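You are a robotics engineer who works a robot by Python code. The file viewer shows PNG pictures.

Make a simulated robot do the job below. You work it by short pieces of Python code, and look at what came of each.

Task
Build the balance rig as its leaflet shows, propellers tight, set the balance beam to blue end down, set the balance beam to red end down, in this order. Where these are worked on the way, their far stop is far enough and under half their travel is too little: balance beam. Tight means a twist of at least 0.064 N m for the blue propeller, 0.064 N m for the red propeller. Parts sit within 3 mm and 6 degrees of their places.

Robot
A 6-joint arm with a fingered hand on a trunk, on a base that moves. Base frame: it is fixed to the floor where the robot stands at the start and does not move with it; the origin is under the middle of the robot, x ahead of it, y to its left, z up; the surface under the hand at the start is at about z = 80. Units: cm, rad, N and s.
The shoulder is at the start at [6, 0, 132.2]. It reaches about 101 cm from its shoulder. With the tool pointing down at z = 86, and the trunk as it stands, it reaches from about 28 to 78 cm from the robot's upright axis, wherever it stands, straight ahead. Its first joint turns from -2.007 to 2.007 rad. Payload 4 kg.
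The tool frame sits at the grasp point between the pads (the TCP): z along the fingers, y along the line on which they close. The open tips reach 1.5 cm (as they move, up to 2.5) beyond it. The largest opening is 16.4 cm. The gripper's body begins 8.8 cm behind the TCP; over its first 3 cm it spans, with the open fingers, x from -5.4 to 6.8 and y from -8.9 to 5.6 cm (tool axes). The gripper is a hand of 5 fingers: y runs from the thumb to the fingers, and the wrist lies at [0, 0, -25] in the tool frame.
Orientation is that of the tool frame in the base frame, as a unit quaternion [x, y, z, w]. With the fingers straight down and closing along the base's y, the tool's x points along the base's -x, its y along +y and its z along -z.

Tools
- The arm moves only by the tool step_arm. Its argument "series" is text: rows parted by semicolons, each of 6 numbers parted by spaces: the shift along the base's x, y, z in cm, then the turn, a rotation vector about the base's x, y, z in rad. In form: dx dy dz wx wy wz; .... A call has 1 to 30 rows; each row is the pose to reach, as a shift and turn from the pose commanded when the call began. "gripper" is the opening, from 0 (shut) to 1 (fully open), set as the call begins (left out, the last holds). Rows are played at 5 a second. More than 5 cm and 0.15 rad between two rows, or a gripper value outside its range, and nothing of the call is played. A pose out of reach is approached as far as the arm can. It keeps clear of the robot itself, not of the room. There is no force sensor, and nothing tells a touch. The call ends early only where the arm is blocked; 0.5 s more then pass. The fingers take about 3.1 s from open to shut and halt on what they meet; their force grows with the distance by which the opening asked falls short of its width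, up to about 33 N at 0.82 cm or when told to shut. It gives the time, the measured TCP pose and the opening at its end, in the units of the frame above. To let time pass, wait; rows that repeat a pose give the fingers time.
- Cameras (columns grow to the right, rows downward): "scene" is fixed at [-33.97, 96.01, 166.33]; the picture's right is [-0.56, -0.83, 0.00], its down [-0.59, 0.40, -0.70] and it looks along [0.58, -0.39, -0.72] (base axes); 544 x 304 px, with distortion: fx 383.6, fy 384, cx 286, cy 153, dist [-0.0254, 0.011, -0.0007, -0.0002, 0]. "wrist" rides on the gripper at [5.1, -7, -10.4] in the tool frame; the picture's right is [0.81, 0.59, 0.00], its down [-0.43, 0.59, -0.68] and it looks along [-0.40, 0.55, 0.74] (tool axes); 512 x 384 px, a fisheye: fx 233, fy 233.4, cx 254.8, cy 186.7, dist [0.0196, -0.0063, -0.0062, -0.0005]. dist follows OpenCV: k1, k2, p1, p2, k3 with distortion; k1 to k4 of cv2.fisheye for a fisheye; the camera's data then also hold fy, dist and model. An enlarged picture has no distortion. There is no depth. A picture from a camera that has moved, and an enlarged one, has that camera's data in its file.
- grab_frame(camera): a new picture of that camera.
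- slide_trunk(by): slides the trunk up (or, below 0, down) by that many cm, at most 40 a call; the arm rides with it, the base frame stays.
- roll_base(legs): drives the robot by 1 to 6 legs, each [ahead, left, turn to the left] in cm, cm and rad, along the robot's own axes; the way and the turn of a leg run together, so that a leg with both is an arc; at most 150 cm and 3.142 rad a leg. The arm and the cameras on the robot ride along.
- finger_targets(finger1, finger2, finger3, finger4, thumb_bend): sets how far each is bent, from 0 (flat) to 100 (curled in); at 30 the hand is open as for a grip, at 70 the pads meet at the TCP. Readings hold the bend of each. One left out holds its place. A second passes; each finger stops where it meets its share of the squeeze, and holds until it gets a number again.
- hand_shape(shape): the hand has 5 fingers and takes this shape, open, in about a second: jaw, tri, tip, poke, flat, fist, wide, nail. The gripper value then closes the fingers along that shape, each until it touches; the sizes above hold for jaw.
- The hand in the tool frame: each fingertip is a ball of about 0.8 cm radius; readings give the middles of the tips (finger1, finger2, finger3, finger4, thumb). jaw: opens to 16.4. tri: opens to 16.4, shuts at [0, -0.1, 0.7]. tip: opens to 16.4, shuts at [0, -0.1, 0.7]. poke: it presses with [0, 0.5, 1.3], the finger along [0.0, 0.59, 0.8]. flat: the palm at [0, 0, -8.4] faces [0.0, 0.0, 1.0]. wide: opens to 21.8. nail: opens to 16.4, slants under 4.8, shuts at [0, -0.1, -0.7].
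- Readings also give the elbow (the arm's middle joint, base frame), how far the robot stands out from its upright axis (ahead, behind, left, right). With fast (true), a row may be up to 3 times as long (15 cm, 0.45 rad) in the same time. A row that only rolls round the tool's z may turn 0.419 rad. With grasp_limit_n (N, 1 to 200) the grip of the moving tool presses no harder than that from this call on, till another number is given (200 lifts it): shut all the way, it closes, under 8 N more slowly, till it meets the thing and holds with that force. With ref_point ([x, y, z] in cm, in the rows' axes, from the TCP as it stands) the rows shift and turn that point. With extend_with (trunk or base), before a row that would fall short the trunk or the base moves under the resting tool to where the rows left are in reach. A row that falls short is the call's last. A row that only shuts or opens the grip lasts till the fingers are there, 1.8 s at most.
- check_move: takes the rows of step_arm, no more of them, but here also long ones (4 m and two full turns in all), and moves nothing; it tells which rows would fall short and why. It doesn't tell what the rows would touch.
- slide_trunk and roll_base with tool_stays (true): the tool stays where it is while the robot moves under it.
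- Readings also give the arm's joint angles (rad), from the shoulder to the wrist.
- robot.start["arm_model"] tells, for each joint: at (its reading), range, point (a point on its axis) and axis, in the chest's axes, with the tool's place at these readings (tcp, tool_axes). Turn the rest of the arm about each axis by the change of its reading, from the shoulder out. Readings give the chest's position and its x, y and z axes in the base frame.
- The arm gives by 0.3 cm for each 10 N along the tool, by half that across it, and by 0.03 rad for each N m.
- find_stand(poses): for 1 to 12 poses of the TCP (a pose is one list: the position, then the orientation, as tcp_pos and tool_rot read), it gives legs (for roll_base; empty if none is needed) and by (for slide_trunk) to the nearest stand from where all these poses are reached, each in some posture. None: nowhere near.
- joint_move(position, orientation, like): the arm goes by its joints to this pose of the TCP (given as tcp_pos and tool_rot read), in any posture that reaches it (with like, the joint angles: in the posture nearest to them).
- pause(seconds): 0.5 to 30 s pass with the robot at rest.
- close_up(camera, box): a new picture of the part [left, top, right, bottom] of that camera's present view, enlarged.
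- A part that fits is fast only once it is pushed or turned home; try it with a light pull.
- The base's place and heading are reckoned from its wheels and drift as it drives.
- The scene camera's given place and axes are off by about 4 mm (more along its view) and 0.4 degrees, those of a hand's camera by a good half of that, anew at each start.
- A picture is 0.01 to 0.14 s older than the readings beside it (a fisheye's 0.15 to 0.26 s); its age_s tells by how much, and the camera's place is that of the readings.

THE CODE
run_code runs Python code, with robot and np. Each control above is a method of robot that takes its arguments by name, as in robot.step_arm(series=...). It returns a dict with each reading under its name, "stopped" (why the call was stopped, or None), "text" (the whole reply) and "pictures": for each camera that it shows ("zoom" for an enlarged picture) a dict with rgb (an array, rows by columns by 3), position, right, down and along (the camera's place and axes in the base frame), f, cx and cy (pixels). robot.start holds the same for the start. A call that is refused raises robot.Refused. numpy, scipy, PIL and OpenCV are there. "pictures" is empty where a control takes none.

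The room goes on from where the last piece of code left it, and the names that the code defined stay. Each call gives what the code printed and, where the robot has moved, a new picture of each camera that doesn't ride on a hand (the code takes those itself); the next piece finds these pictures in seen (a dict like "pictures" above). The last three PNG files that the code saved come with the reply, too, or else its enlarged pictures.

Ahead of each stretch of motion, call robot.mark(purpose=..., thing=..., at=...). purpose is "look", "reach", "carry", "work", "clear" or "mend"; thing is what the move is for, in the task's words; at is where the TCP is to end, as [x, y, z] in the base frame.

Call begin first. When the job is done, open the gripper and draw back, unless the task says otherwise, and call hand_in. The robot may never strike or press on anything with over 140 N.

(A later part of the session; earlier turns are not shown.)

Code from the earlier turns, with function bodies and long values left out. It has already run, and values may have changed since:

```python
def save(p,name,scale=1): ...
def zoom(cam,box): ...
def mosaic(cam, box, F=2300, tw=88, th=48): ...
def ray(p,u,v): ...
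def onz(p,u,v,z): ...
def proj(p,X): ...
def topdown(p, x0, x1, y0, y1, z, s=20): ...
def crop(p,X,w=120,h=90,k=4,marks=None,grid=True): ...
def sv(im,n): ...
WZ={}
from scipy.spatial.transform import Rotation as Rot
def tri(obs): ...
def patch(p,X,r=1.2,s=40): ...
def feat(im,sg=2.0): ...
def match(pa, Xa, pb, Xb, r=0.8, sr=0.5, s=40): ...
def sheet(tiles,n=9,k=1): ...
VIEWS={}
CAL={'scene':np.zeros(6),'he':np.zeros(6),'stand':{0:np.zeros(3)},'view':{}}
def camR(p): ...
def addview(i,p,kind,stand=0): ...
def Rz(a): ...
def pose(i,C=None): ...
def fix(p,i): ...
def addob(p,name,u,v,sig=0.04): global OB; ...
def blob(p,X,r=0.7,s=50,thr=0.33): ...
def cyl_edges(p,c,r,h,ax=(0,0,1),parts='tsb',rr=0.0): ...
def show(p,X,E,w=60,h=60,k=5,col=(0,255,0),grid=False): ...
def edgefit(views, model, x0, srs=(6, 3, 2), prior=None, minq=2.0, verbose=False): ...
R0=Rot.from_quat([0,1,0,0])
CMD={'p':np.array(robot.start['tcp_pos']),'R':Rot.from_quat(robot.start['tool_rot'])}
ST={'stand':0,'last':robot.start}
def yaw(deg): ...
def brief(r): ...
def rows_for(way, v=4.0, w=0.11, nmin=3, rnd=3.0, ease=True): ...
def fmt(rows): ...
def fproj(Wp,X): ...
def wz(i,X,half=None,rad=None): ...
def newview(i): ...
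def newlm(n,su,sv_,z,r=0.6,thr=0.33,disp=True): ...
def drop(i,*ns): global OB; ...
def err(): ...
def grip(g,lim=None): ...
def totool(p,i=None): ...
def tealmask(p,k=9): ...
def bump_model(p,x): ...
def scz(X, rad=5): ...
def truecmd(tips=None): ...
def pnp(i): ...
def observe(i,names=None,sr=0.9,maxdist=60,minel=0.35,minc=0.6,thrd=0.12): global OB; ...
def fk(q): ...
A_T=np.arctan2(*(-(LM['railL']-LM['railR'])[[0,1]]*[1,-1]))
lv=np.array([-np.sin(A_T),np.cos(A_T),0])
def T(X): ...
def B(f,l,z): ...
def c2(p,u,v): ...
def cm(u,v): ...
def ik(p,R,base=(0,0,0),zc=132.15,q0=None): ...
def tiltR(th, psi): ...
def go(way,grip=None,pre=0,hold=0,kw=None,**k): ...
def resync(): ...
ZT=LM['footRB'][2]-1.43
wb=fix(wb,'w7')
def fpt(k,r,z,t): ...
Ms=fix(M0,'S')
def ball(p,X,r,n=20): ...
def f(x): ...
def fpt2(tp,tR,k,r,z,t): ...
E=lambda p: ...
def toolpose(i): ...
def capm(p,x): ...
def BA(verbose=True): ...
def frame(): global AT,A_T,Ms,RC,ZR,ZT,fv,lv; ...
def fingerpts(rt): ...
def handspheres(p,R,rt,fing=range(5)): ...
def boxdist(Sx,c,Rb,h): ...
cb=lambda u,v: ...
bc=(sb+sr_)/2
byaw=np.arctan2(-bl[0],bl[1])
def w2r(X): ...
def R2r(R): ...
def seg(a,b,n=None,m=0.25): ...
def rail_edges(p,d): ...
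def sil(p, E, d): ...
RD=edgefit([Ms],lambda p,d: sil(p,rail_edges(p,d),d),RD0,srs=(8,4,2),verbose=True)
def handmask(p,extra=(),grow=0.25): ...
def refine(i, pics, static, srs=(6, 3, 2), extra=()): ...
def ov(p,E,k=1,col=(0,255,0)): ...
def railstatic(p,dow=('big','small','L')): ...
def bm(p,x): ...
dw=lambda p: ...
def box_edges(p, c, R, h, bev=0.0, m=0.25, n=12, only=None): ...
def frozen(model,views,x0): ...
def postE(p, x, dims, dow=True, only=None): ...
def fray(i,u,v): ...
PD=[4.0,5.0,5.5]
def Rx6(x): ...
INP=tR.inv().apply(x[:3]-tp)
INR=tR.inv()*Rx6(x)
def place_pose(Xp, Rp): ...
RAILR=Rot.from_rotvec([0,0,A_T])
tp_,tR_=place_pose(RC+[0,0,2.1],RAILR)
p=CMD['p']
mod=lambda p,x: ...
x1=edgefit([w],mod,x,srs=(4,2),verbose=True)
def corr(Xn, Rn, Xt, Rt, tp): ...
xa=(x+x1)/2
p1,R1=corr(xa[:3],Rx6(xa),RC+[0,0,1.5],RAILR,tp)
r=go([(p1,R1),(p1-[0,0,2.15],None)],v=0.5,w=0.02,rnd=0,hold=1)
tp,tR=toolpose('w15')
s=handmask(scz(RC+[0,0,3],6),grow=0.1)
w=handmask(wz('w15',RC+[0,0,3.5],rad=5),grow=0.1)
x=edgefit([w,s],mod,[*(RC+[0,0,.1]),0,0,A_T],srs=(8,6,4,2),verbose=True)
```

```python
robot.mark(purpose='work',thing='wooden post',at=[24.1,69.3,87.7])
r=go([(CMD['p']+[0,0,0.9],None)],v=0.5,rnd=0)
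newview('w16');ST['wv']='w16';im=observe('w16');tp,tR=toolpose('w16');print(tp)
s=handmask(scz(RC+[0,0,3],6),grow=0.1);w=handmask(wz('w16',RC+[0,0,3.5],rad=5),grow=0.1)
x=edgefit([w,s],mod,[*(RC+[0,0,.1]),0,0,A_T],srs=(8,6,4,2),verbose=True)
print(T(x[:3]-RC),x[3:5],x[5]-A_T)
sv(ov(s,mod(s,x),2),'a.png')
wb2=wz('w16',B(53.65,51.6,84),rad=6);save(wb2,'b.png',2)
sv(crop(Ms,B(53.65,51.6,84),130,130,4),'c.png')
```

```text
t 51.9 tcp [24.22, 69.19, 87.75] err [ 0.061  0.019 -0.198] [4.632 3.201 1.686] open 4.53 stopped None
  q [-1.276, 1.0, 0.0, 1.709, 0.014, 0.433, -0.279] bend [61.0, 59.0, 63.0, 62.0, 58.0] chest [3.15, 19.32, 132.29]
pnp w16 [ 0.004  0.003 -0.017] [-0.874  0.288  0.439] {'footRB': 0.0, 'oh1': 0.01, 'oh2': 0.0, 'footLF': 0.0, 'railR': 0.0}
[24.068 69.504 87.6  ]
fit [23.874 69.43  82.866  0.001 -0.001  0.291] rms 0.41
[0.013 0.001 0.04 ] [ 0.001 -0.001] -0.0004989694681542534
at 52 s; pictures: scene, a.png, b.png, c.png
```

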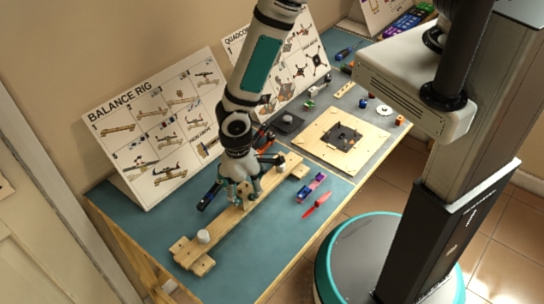

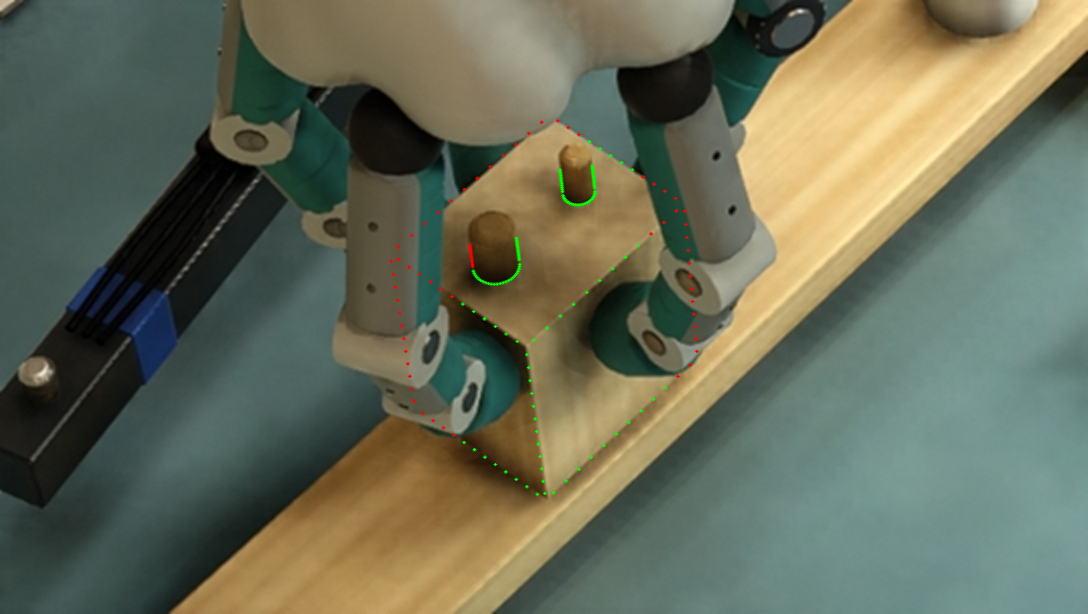

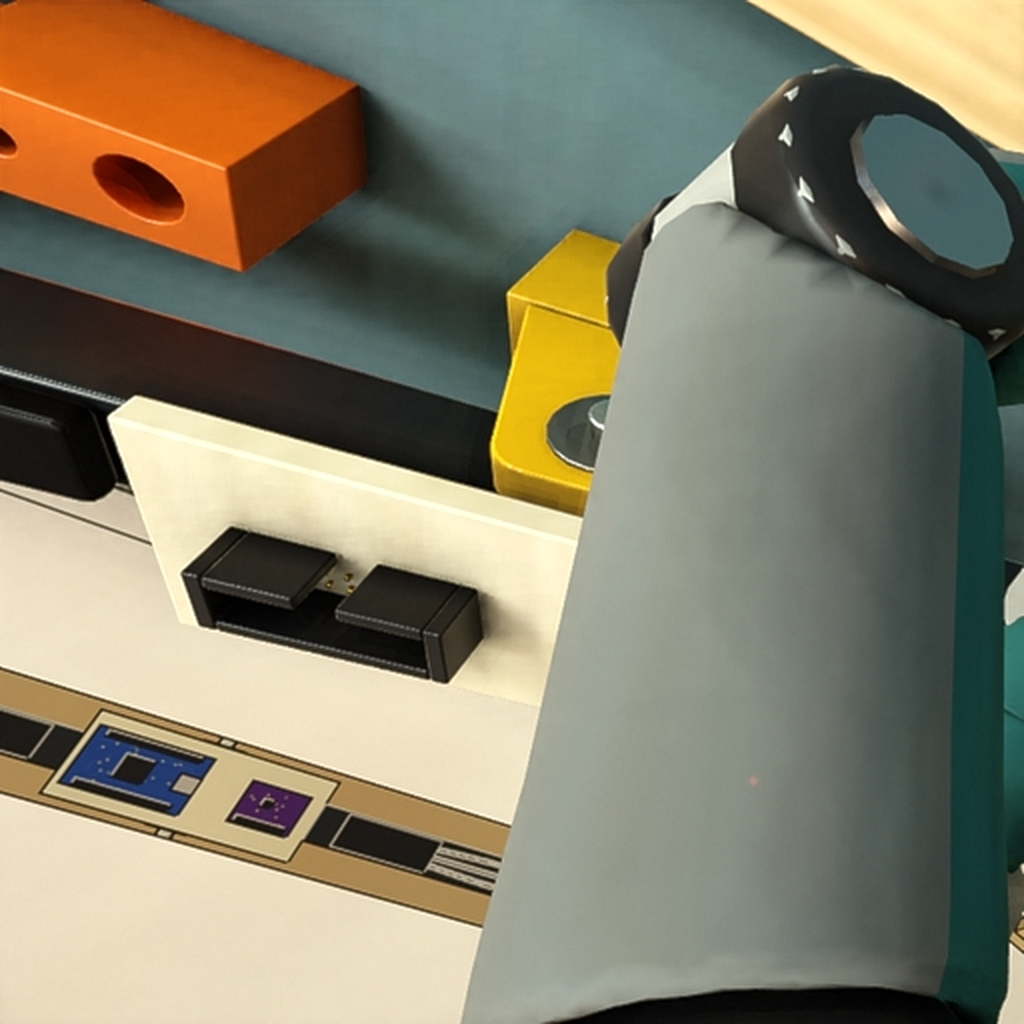

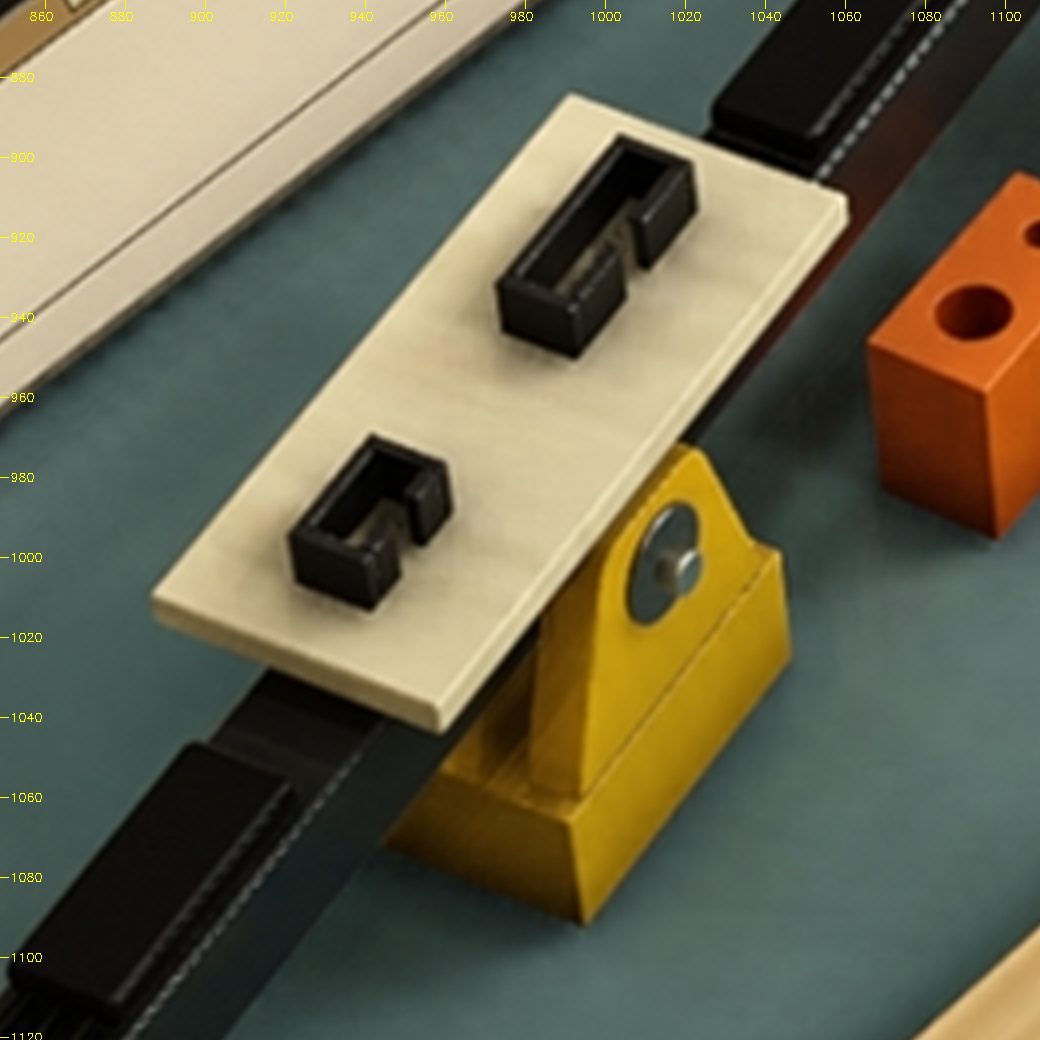

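```python
BD=dict(hp=4.4,bw=0.9,bh=0.8,bl=18.4,dw=2.0,dl=4.6,d0=1.4,d1=1.8,brh=2.0,sl=16.87,sRl=-2.15,sRh=1.6,sBl=2.75,sBh=1.0,sw=0.65,sz=0.9)
def beamframes(x,D):
    Rb=Rx6(x).as_matrix();P=np.array(x[:3])+Rb[:,2]*D['hp'];Rm=Rb@Rot.from_rotvec([-x[6],0,0]).as_matrix();return Rb,P,Rm
def hidden(p,E,boxes):
    o=np.array(p['position']);out=[]
    for e in E:
        ok=np.ones(len(e),bool)
        for c,R,h in boxes:
            a=(o-c)@R;d=(e-o)@R;h=np.array(h)-0.03
            with np.errstate(all='ignore'): t1=(-h-a)/d;t2=(h-a)/d
            tn=np.minimum(t1,t2).max(1);tf=np.maximum(t1,t2).min(1);ok&=~((tn<tf)&(tn<0.995)&(tf>0))
        out.append(ok)
    return out
def beamboxes(x,D):
    Rb,P,Rm=beamframes(x,D);z=Rm[:,2];l=Rm[:,1]
    return dict(br=(np.array(x[:3])+Rb[:,2]*D['brh']/2,Rb,[2,2.5,D['brh']/2]),beam=(P,Rm,[D['bw'],D['bl'],D['bh']]),deck=(P+z*(D['d0']+D['d1'])/2,Rm,[D['dw'],D['dl'],(D['d1']-D['d0'])/2]),
      sR=(P+l*D['sRl']+z*(D['d1']+D['sz']/2),Rm,[D['sw'],D['sRh'],D['sz']/2]),sB=(P+l*D['sBl']+z*(D['d1']+D['sz']/2),Rm,[D['sw'],D['sBh'],D['sz']/2]))
def beamE(p,x,D,parts=('br','beam','deck','sR','sB','stud')):
    bx=beamboxes(x,D);E=[];Rb,P,Rm=beamframes(x,D)
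    for n in parts:
        if n=='stud':
            for s_ in(1,-1): E+=cyl_edges(p,P+Rm[:,1]*D['sl']*s_+Rm[:,2]*D['bh'],0.4,0.55,Rm[:,2],parts='s')
        else: E+=box_edges(p,*bx[n],only='sil' if n in('beam','sR','sB','deck') else None,n={'beam':40,'deck':24}.get(n,10),m=0.15)
    return E
def visfit(views,model,x0,boxes,**k):
    # edge fit that leaves out points hidden by the given boxes at the first guess
    x=np.array(x0,float)
    for srs in k.pop('stages',((6,4),(3,2))):
        keep={}
        for j,p in enumerate(views):
            p['k']=j;keep[j]=hidden(p,model(p,x),boxes(x))
        def m2(p,y):
            E=model(p,y);K=keep[p['k']]
            return [e[o] for e,o in zip(E,K) if len(e)==len(o) and o.sum()>=3]
        x=edgefit(views,m2,x,srs=srs,**k)
    return x,m2
wb=handmask(fix(wb,'w7'));wb2=handmask(fix(wb2,'w16'));wa=handmask(fix(WZ['a'],'w0')) if 'tips' in VIEWS['w0'] else fix(WZ['a'],'w0')
wa['mask']=np.ones((512,512),bool);wa['mask'][:,310:]=False
keys=list(BD);x0=[*bc[:2],ZT,0,0,byaw,0]
toD=lambda y:dict(zip(keys,y[4:]));toX=lambda y:[y[0],y[1],ZT,0,0,y[2],y[3]]
y0=[x0[0],x0[1],byaw,0]+[BD[k] for k in keys]
y,m2=visfit([Ms,wb,wb2,wa],lambda p,y:beamE(p,toX(y),toD(y)),y0,lambda y:list(beamboxes(toX(y),toD(y)).values()),stages=((8,6),(5,4),(3,2)),prior=[1,1,.1,.05]+[.5]*len(keys),verbose=False)
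print(y[:4],{k:round(float(v),2) for k,v in toD(y).items()})
sv(show(Ms,B(53.65,51.6,84),m2(Ms,y),280,300,2),'a.png');sv(np.hstack([ov(wb,m2(wb,y),1.5),ov(wb2,m2(wb2,y),1.5)]),'b.png')
```

```text
[36.554 64.827  0.505 -0.002] {'hp': 4.19, 'bw': 0.85, 'bh': 0.88, 'bl': 18.44, 'dw': 1.97, 'dl': 4.67, 'd0': 1.6, 'd1': 2.09, 'brh': 1.93, 'sl': 16.76, 'sRl': -2.18, 'sRh': 1.43, 'sBl': 2.92, 'sBh': 0.88, 'sw': 0.52, 'sz': 0.9}
at 52 s; pictures: a.png, b.png
```

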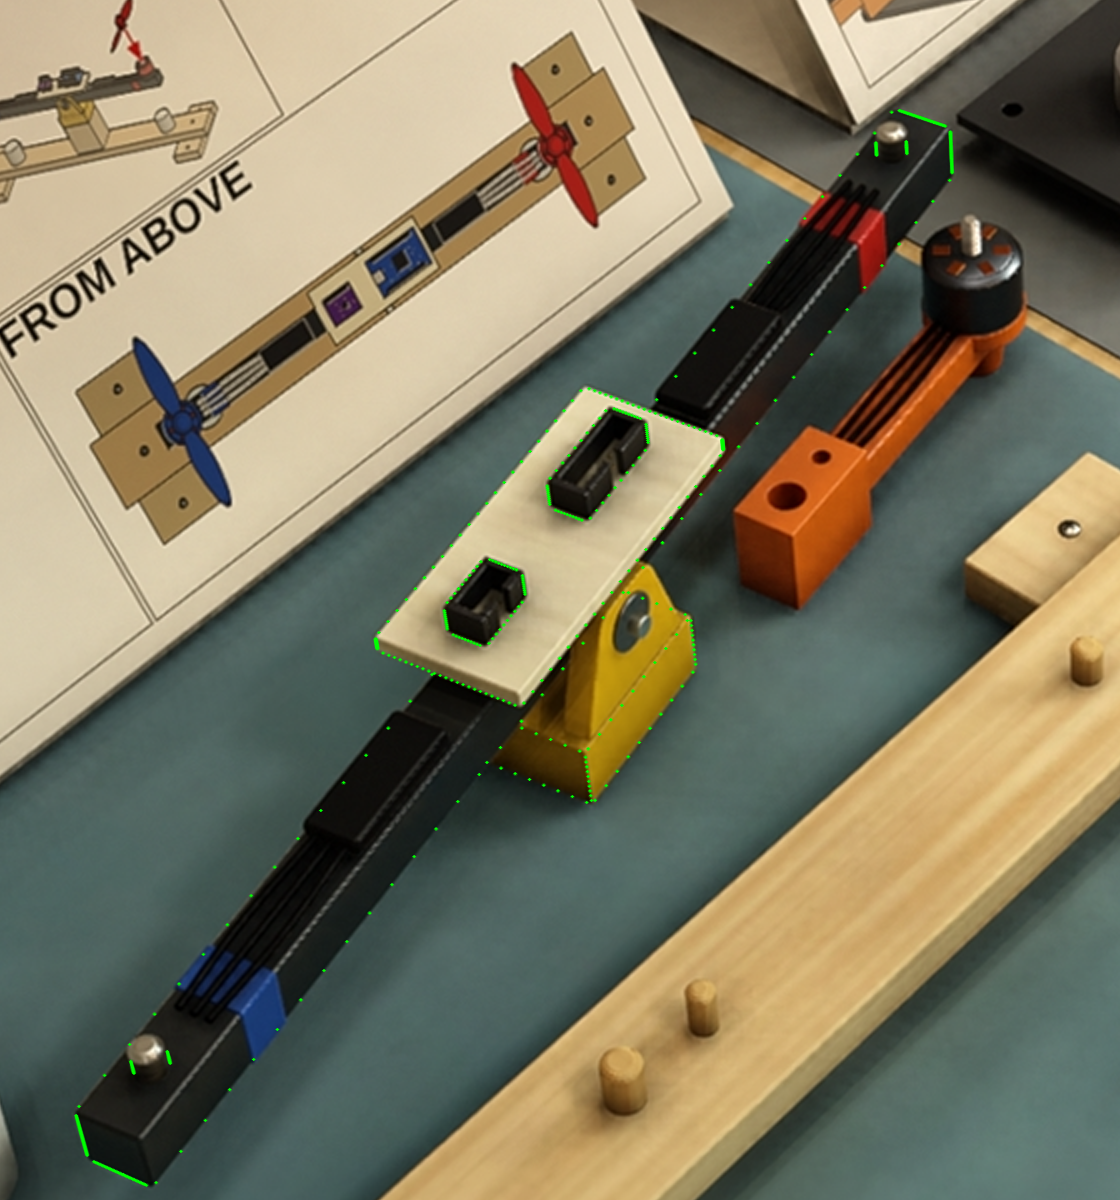

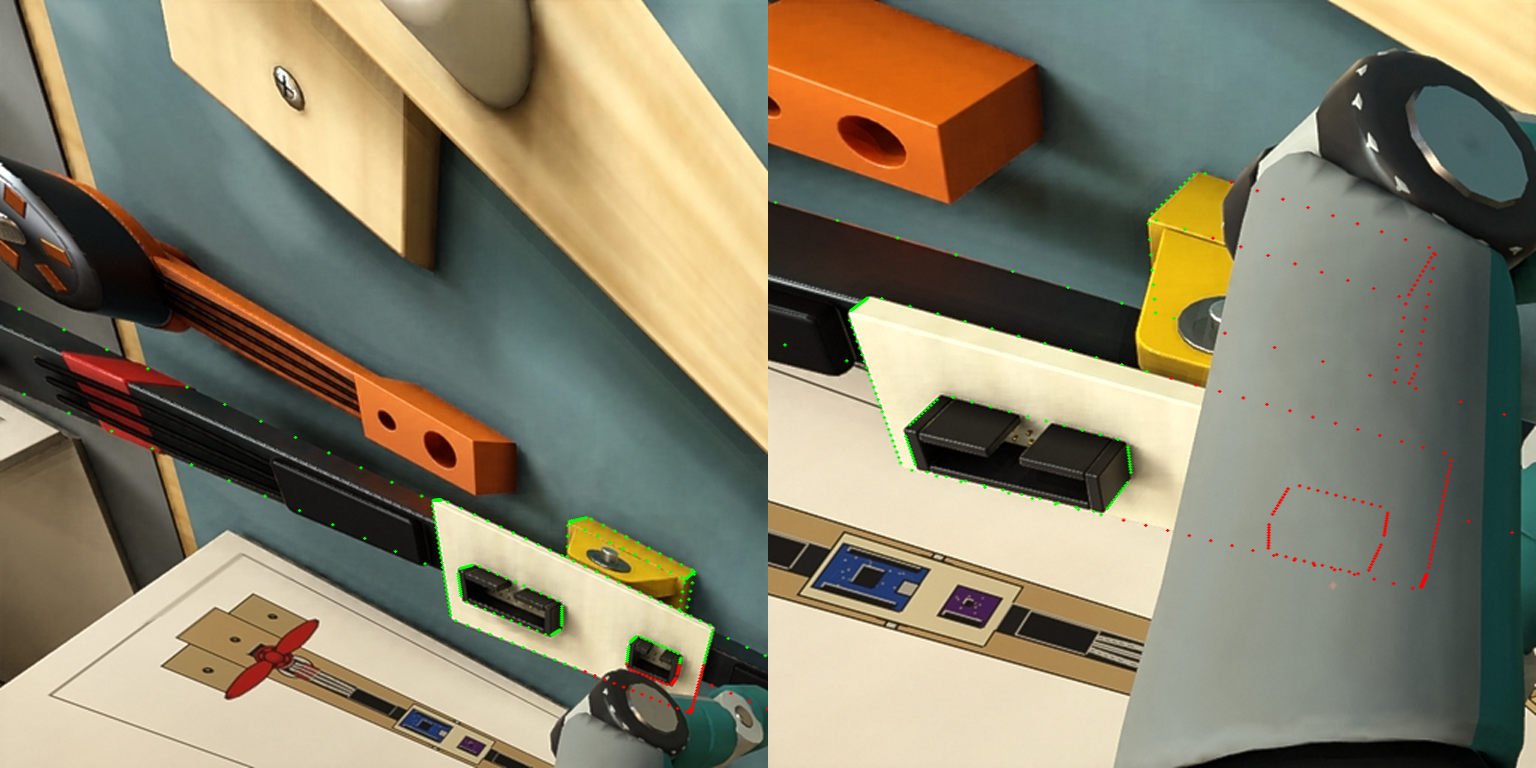

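```python
BD=toD(y);BX=toX(y);BX[6]=0.0
robot.mark(purpose='clear',thing='wooden post',at=[25,69,94.5])
p=CMD['p']
r=go([(p+[0,0,4.5],None),(p+[1.5,-0.5,6.8],None)],grip=0.45,pre=1,v=3,rnd=2)
robot.mark(purpose='reach',thing='balance beam',at=[36.6,64.8,86.8])
r=robot.hand_shape(shape='tri');brief(r);print(r['fingertips'])
psB=np.degrees(BX[5])-90;BC=np.array(BX[:3])
r=go([(w2r(BC+[0,0,13.5]),R2r(yaw(psB))),(w2r(BC+[0,0,10.5]),None)],grip=0.40,v=3.5,w=0.14,rnd=2)
print(r['fingertips'])
newview('w17');ST['wv']='w17';sv(observe('w17'),'c.png');tp,tR=toolpose('w17');print(tp,BC,(tR*yaw(psB).inv()).as_rotvec())
save(dict(rgb=VIEWS['w17']['rgb']),'b.png',2)
save(scz(BC+[0,0,10],12),'a.png',2)
```

```text
t 54.3 tcp [25.65, 68.77, 94.95] err [-0.009  0.099  0.202] [4.661 5.201 1.68 ] open 7.45 stopped None
  q [-1.244, 0.831, 0.0, 1.784, 0.016, 0.531, -0.312] bend [52.0, 52.0, 52.0, 52.0, 52.0] chest [3.0, 19.05, 132.22]
t 55.2 tcp [25.62, 68.79, 94.91] err [-0.039  0.119  0.162] [4.661 5.201 1.68 ] open 15.77 stopped None
  q [-1.244, 0.831, 0.0, 1.782, 0.014, 0.531, -0.311] bend [12.0, 31.0, 31.0, 3.0, 32.0] chest [2.99, 19.07, 132.23]
[[10.55, -3.42, -0.52], [5.26, 7.13, 0.66], [-5.2, 7.11, 0.64], [-10.98, -3.62, -0.76], [0.04, -9.05, 0.63]]
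t 58.0 tcp [36.75, 64.64, 90.45] err [ 0.152  0.01  -0.076] [-1.017 -1.723  0.229] open 6.53 stopped None
  q [-1.025, 0.948, 0.0, 1.714, -0.005, 0.476, 0.525] bend [0.0, 54.0, 54.0, 0.0, 54.0] chest [3.05, 19.05, 132.23]
[[11.2, -3.66, -1.13], [2.45, 3.41, 0.78], [-2.42, 3.29, 0.67], [-11.25, -3.77, -1.17], [0.03, -4.15, 0.59]]
pnp w17 [-0.033  0.104 -0.041] [-2.157 -1.877 -0.58 ] {'bp1': 0.0, 'jsB': 0.02, 'bp2': 0.0, 'footRF': 0.02, 'railR': 0.02, 'jsL': 0.01}
[36.707 64.717 90.38 ] [36.554 64.827 80.026] [-0.004 -0.004  0.001]
at 58 s; pictures: scene, c.png, b.png, a.png
```

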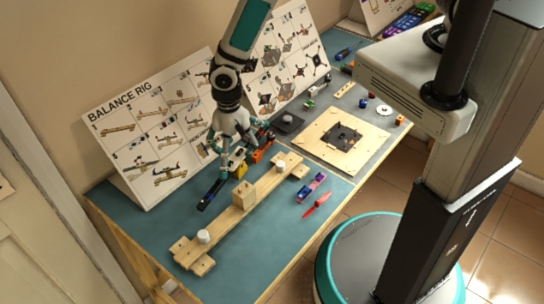

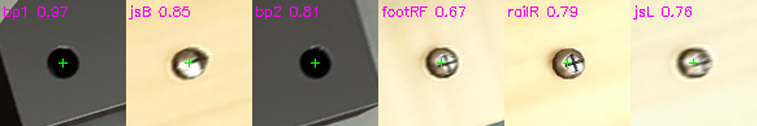

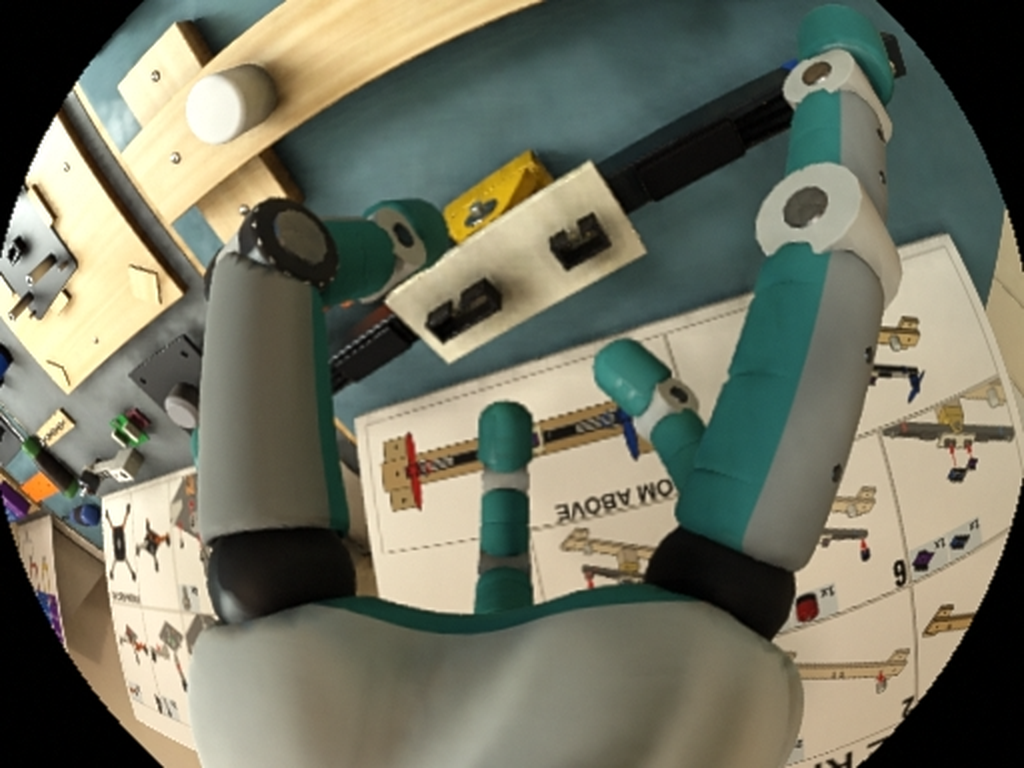

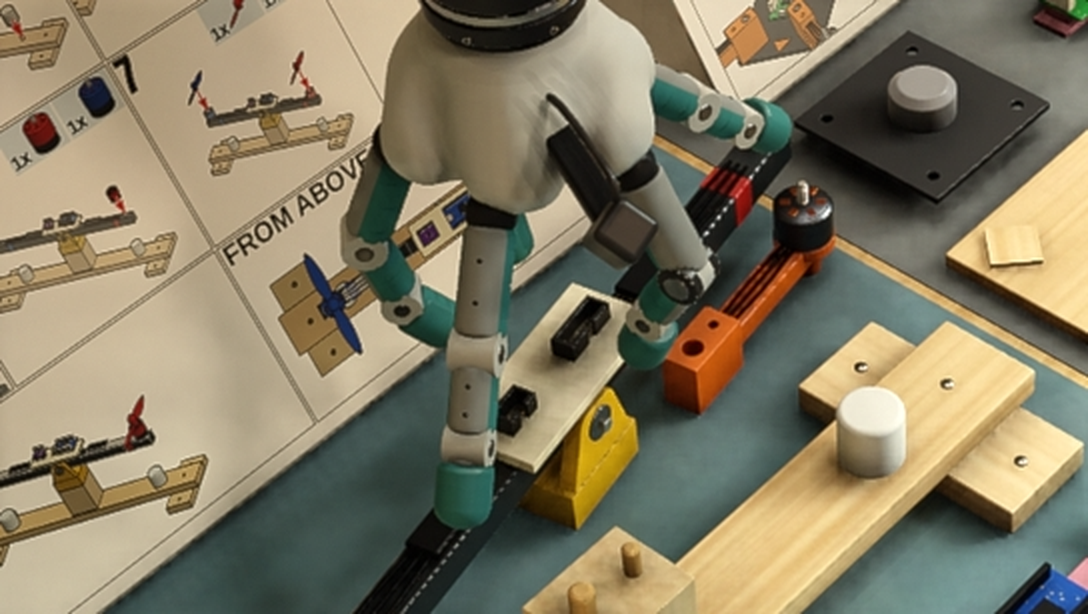

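```python
w=handmask(wz('w17',BC+[0,0,5.5],rad=6),grow=0.1)
y2,m2=visfit([Ms,w,handmask(fix(wb2,'w16')),handmask(fix(wb,'w7'))],lambda p,y:beamE(p,toX(y),toD(y)),y,lambda y:list(beamboxes(toX(y),toD(y)).values()),stages=((4,3),(2,2)),prior=[1,1,.1,.05]+[.3]*len(keys))
print(y2[:4],{k:round(float(v),2) for k,v in toD(y2).items()});W17=w
sv(ov(w,m2(w,y2),2),'a.png')
BD=toD(y2);BX=toX(y2);BC=np.array(BX[:3]);fb=Rz(BX[5])[:,0]
tgt=BC+fb*0.3+[0,0,BD['hp']+(BD['d0']+BD['d1'])/2+0.72];print(tgt,tp)
p1=CMD['p']+tgt-tp
r=go([(p1+[0,0,2],None),(p1,None)],v=1.2,rnd=1)
newview('w18');ST['wv']='w18';im=observe('w18');tp,tR=toolpose('w18');print(tp,tgt)
w=wz('w18',BC+[0,0,5.5],rad=6);save(w,'b.png',2)
```

```text
[36.559 64.828  0.504 -0.   ] {'hp': 4.18, 'bw': 0.85, 'bh': 0.88, 'bl': 18.43, 'dw': 1.98, 'dl': 4.68, 'd0': 1.62, 'd1': 2.09, 'brh': 1.94, 'sl': 16.72, 'sRl': -2.18, 'sRh': 1.43, 'sBl': 2.88, 'sBh': 0.89, 'sw': 0.52, 'sz': 0.9}
[36.822 64.973 86.779] [36.707 64.717 90.38 ]
t 59.2 tcp [36.7, 64.7, 86.7] err [-0.012 -0.187 -0.225] [-1.017 -1.723  0.229] open 6.54 stopped None
  q [-1.028, 1.038, 0.0, 1.658, -0.005, 0.442, 0.531] bend [0.0, 54.0, 54.0, 0.0, 54.0] chest [3.05, 19.07, 132.23]
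pnp w18 [0.059 0.007 0.132] [-3.381 -2.86   1.347] {'footRB': 0.01, 'bp1': 0.02, 'jsB': 0.0, 'bp2': 0.0, 'footRF': 0.01, 'railR': 0.01, 'jsL': 0.01}
[36.698 64.917 86.87 ] [36.822 64.973 86.779]
at 59 s; pictures: scene, a.png, b.png
```

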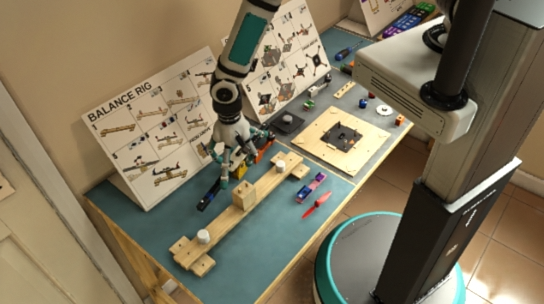

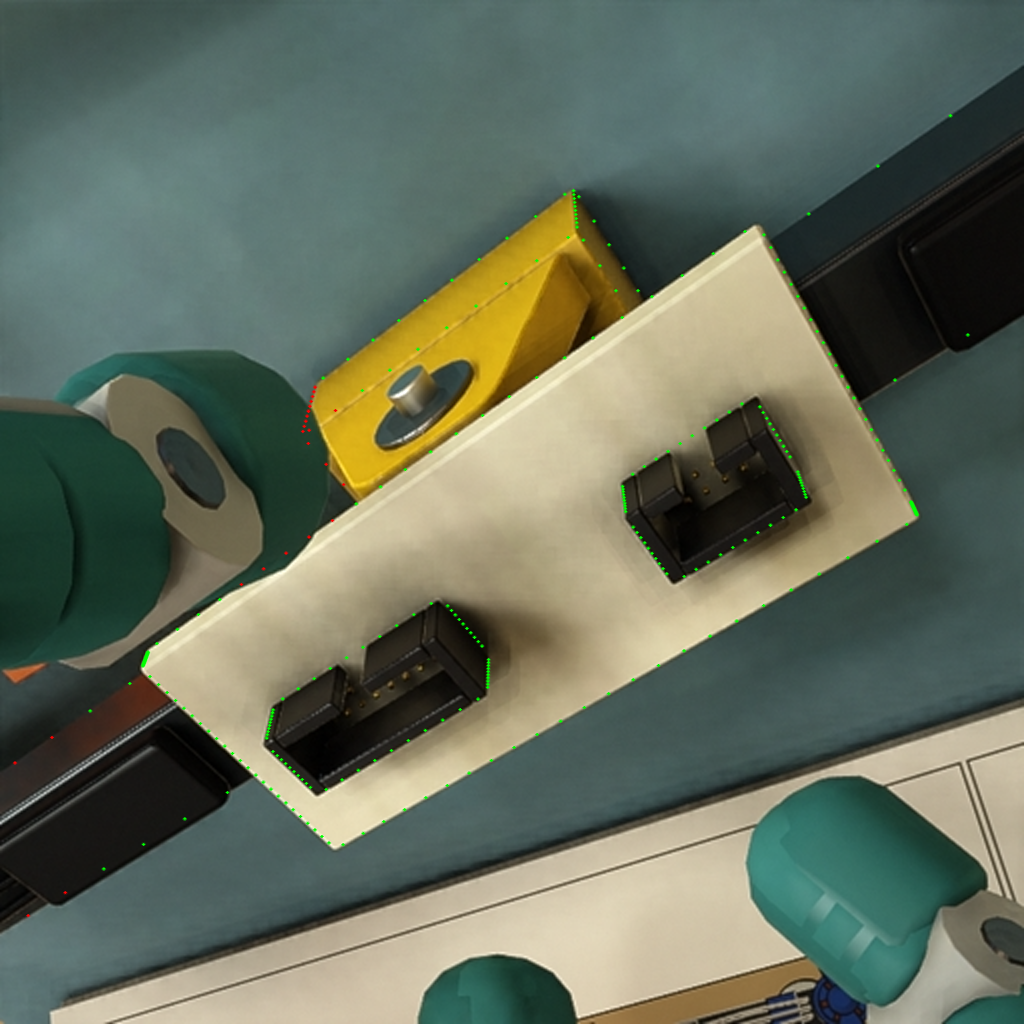

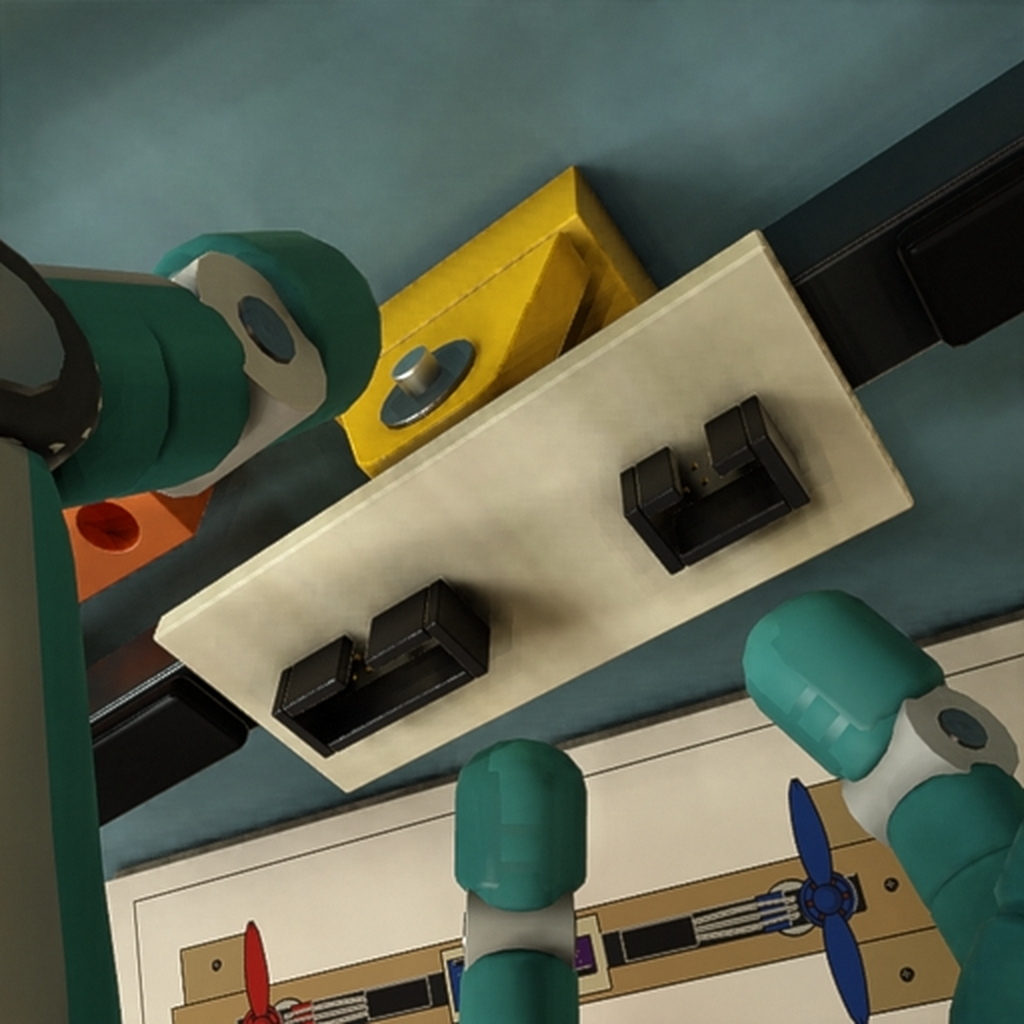

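```python
r=go([(CMD['p']-[0,0,0.1],None)],grip=0,nmin=1,hold=7,kw=dict(grasp_limit_n=25));print(r['fingertips'])
newview('w19');ST['wv']='w19';im=observe('w19');tp,tR=toolpose('w19');print(tp)
w=handmask(wz('w19',BC+[0,0,5.5],rad=6),grow=0.1)
def fitbeam(views,x0,parts=('br','beam','deck','sR','sB','stud'),prior=None,stages=((6,4),(3,2)),more=()):
    return visfit(views,lambda p,x:beamE(p,x,BD,parts),x0,lambda x:list(beamboxes(x,BD).values())+list(more),stages=stages,prior=prior)
x,m2=fitbeam([w],BX);print(x)
sv(ov(w,m2(w,x),2),'a.png')
INP=tR.inv().apply(x[:3]-tp);INR=tR.inv()*Rx6(x);print(INP,(R0*INR).as_rotvec())
```

```text
t 61.8 tcp [36.7, 64.66, 86.65] err [-0.012 -0.227 -0.175] [-0.311 -4.463  0.229] open 4.14 stopped None
  q [-1.028, 1.038, 0.0, 1.66, -0.005, 0.438, 0.529] bend [25.0, 62.0, 62.0, 17.0, 60.0] chest [3.2, 19.25, 132.14]
[[9.17, -2.94, 0.42], [1.36, 2.23, 0.42], [-1.3, 2.26, 0.48], [-10.0, -3.27, 0.03], [0.0, -2.74, 0.57]]
pnp w19 [-0.079 -0.03  -0.079] [-1.742 -2.054  0.201] {'footRB': 0.02, 'bp1': 0.0, 'jsB': 0.01, 'bp2': 0.01, 'footRF': 0.02, 'railR': 0.0, 'jsL': 0.0}
[36.648 64.924 86.596]
[36.472 64.767 80.119  0.006 -0.025  0.508 -0.01 ]
[-0.019 -0.246  6.477] [ 0.016 -0.018  1.573]
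at 62 s; pictures: scene, a.png
```

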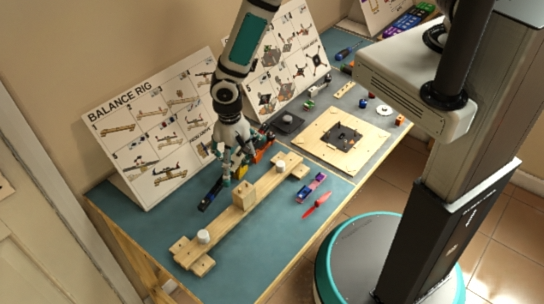

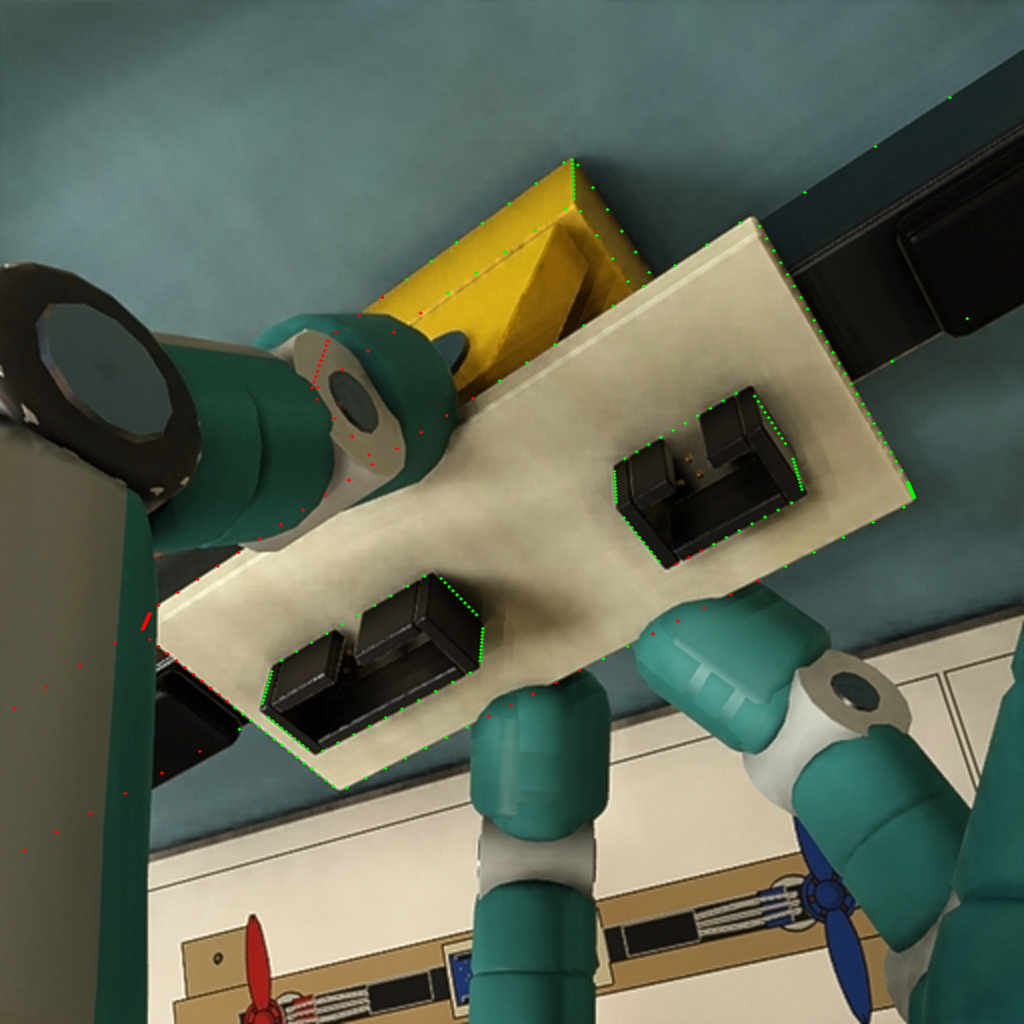

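```python
PT=RC+[0,0,5.53]
INR=tR.inv()*Rot.from_rotvec([0.003,-0.01,0])*Rot.from_rotvec([0,0,x[5]])
tp_,tR_=place_pose(PT+[0,0,2.1],RAILR)
robot.mark(purpose='carry',thing='balance beam',at=(tp_-[0,0,2.1]).round(1).tolist())
p=CMD['p']
r=go([(p+[0,0,12.3],None),(w2r(tp_+[0,0,2.0]),R2r(tR_)),(w2r(tp_),None)],v=2.0,rnd=2.0);print(r['fingertips'])
newview('w20');ST['wv']='w20';sv(observe('w20'),'c.png');tp,tR=toolpose('w20');print(tp,tp_)
save(dict(rgb=VIEWS['w20']['rgb']),'b.png',2)
s=scz(PT+[0,0,4],6);save(s,'a.png',2)
```

```text
t 65.7 tcp [24.09, 69.4, 97.03] err [-0.089  0.049  0.099] [ 9.842 -0.104  1.816] open 4.18 stopped None
  q [-1.276, 0.782, 0.0, 1.799, 0.014, 0.555, 0.976] bend [27.0, 62.0, 61.0, 17.0, 59.0] chest [3.03, 19.12, 132.19]
[[8.92, -2.87, 0.59], [1.55, 1.98, 0.6], [-1.72, 1.98, 0.62], [-10.0, -3.27, 0.03], [0.04, -2.92, 0.57]]
pnp w20 [-0.002  0.042  0.185] [-3.257 -2.102  2.174] {'railL': 0.01, 'jsF': 0.0, 'jsL': 0.0}
[24.248 69.65  97.243] [24.134 69.546 96.931]
at 66 s; pictures: scene, c.png, b.png, a.png
```

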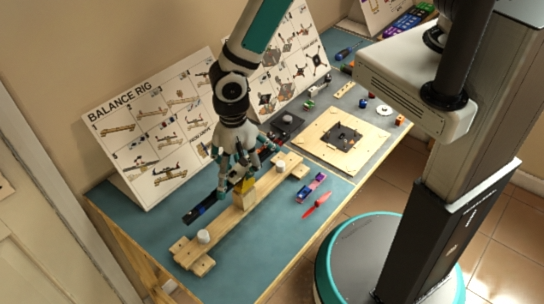

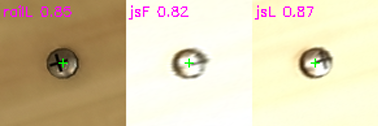

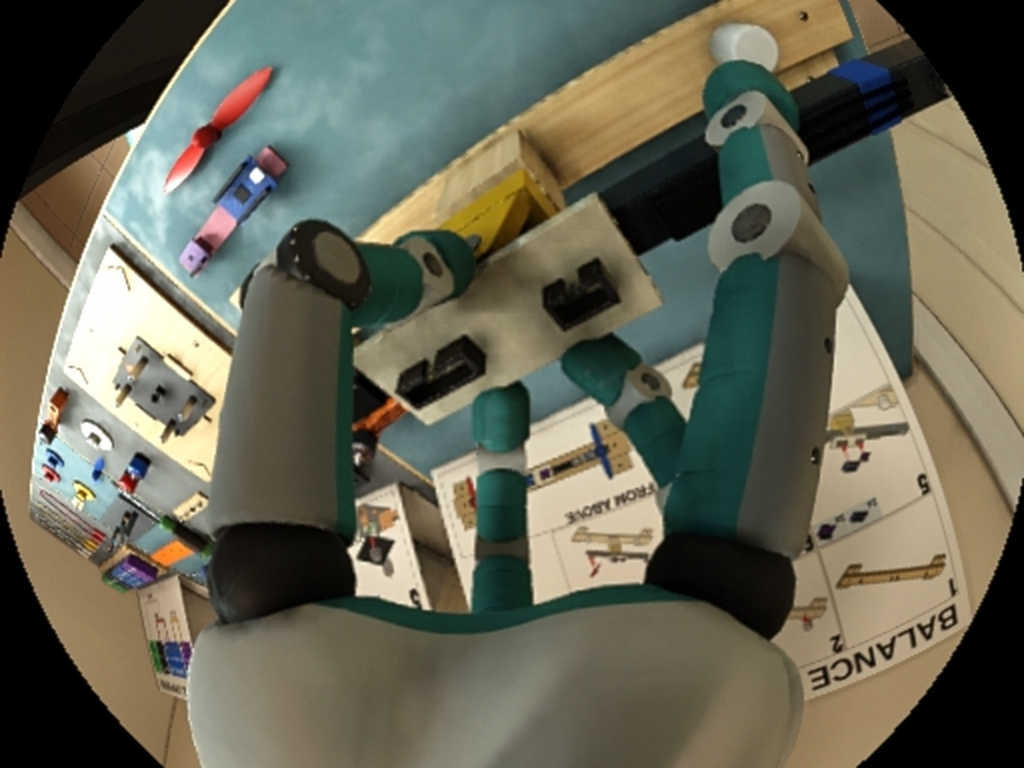

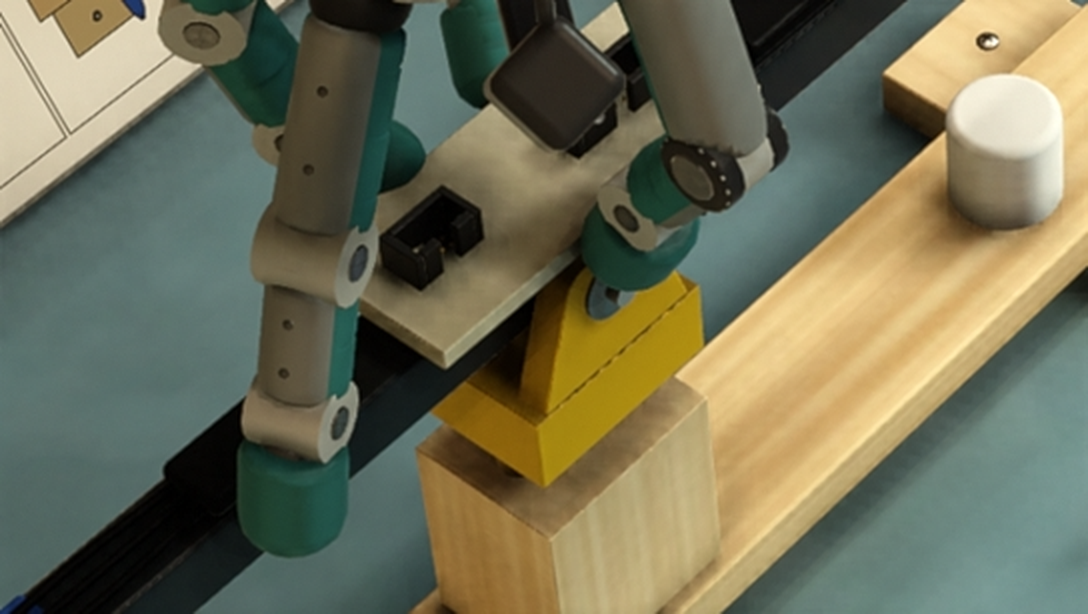

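```python
PBOX=(RC+[0,0,2.78],RAILR.as_matrix(),[2,2.5,2.75])
def statics(p,boxes=()):
    E=sil(p,rail_edges(p,RD),RD)+box_edges(p,*PBOX)
    for s_ in(1,-1): E+=cyl_edges(p,RC+15*s_*lv,1.39,2.5)
    bb=[(RC+15*s_*lv+[0,0,1.2],np.eye(3),[1.1,1.1,1.3]) for s_ in(1,-1)]
    n=len(E)-8
    K=hidden(p,E[:n],[PBOX]+bb+list(boxes))+hidden(p,E[n:],[PBOX]+list(boxes))
    return [e[o] for e,o in zip(E,K) if o.sum()>=3]
s=handmask(scz(PT+[0,0,4],7),grow=0.1);s2=handmask(scz(PT+[0,0,6]+13*lv,5),grow=.1);s3=handmask(scz(PT+[0,0,6]-13*lv,5),grow=.1)
w=handmask(wz('w20',PT+[0,0,5.5],rad=6.5),grow=0.1)
x0=[*(PT+[0,0,2.3]),0,0,A_T,0]
x,m2=fitbeam([w,s],x0,stages=((14,10),(8,6),(4,2)),more=[PBOX]);print(T(x[:3]-PT),x[3:])
sv(ov(w,m2(w,x),2),'a.png');sv(ov(s,m2(s,x),2),'b.png')
```

```text
[-0.199  0.206  2.13 ] [0.041 0.041 0.287 0.069]
at 66 s; pictures: a.png, b.png
```

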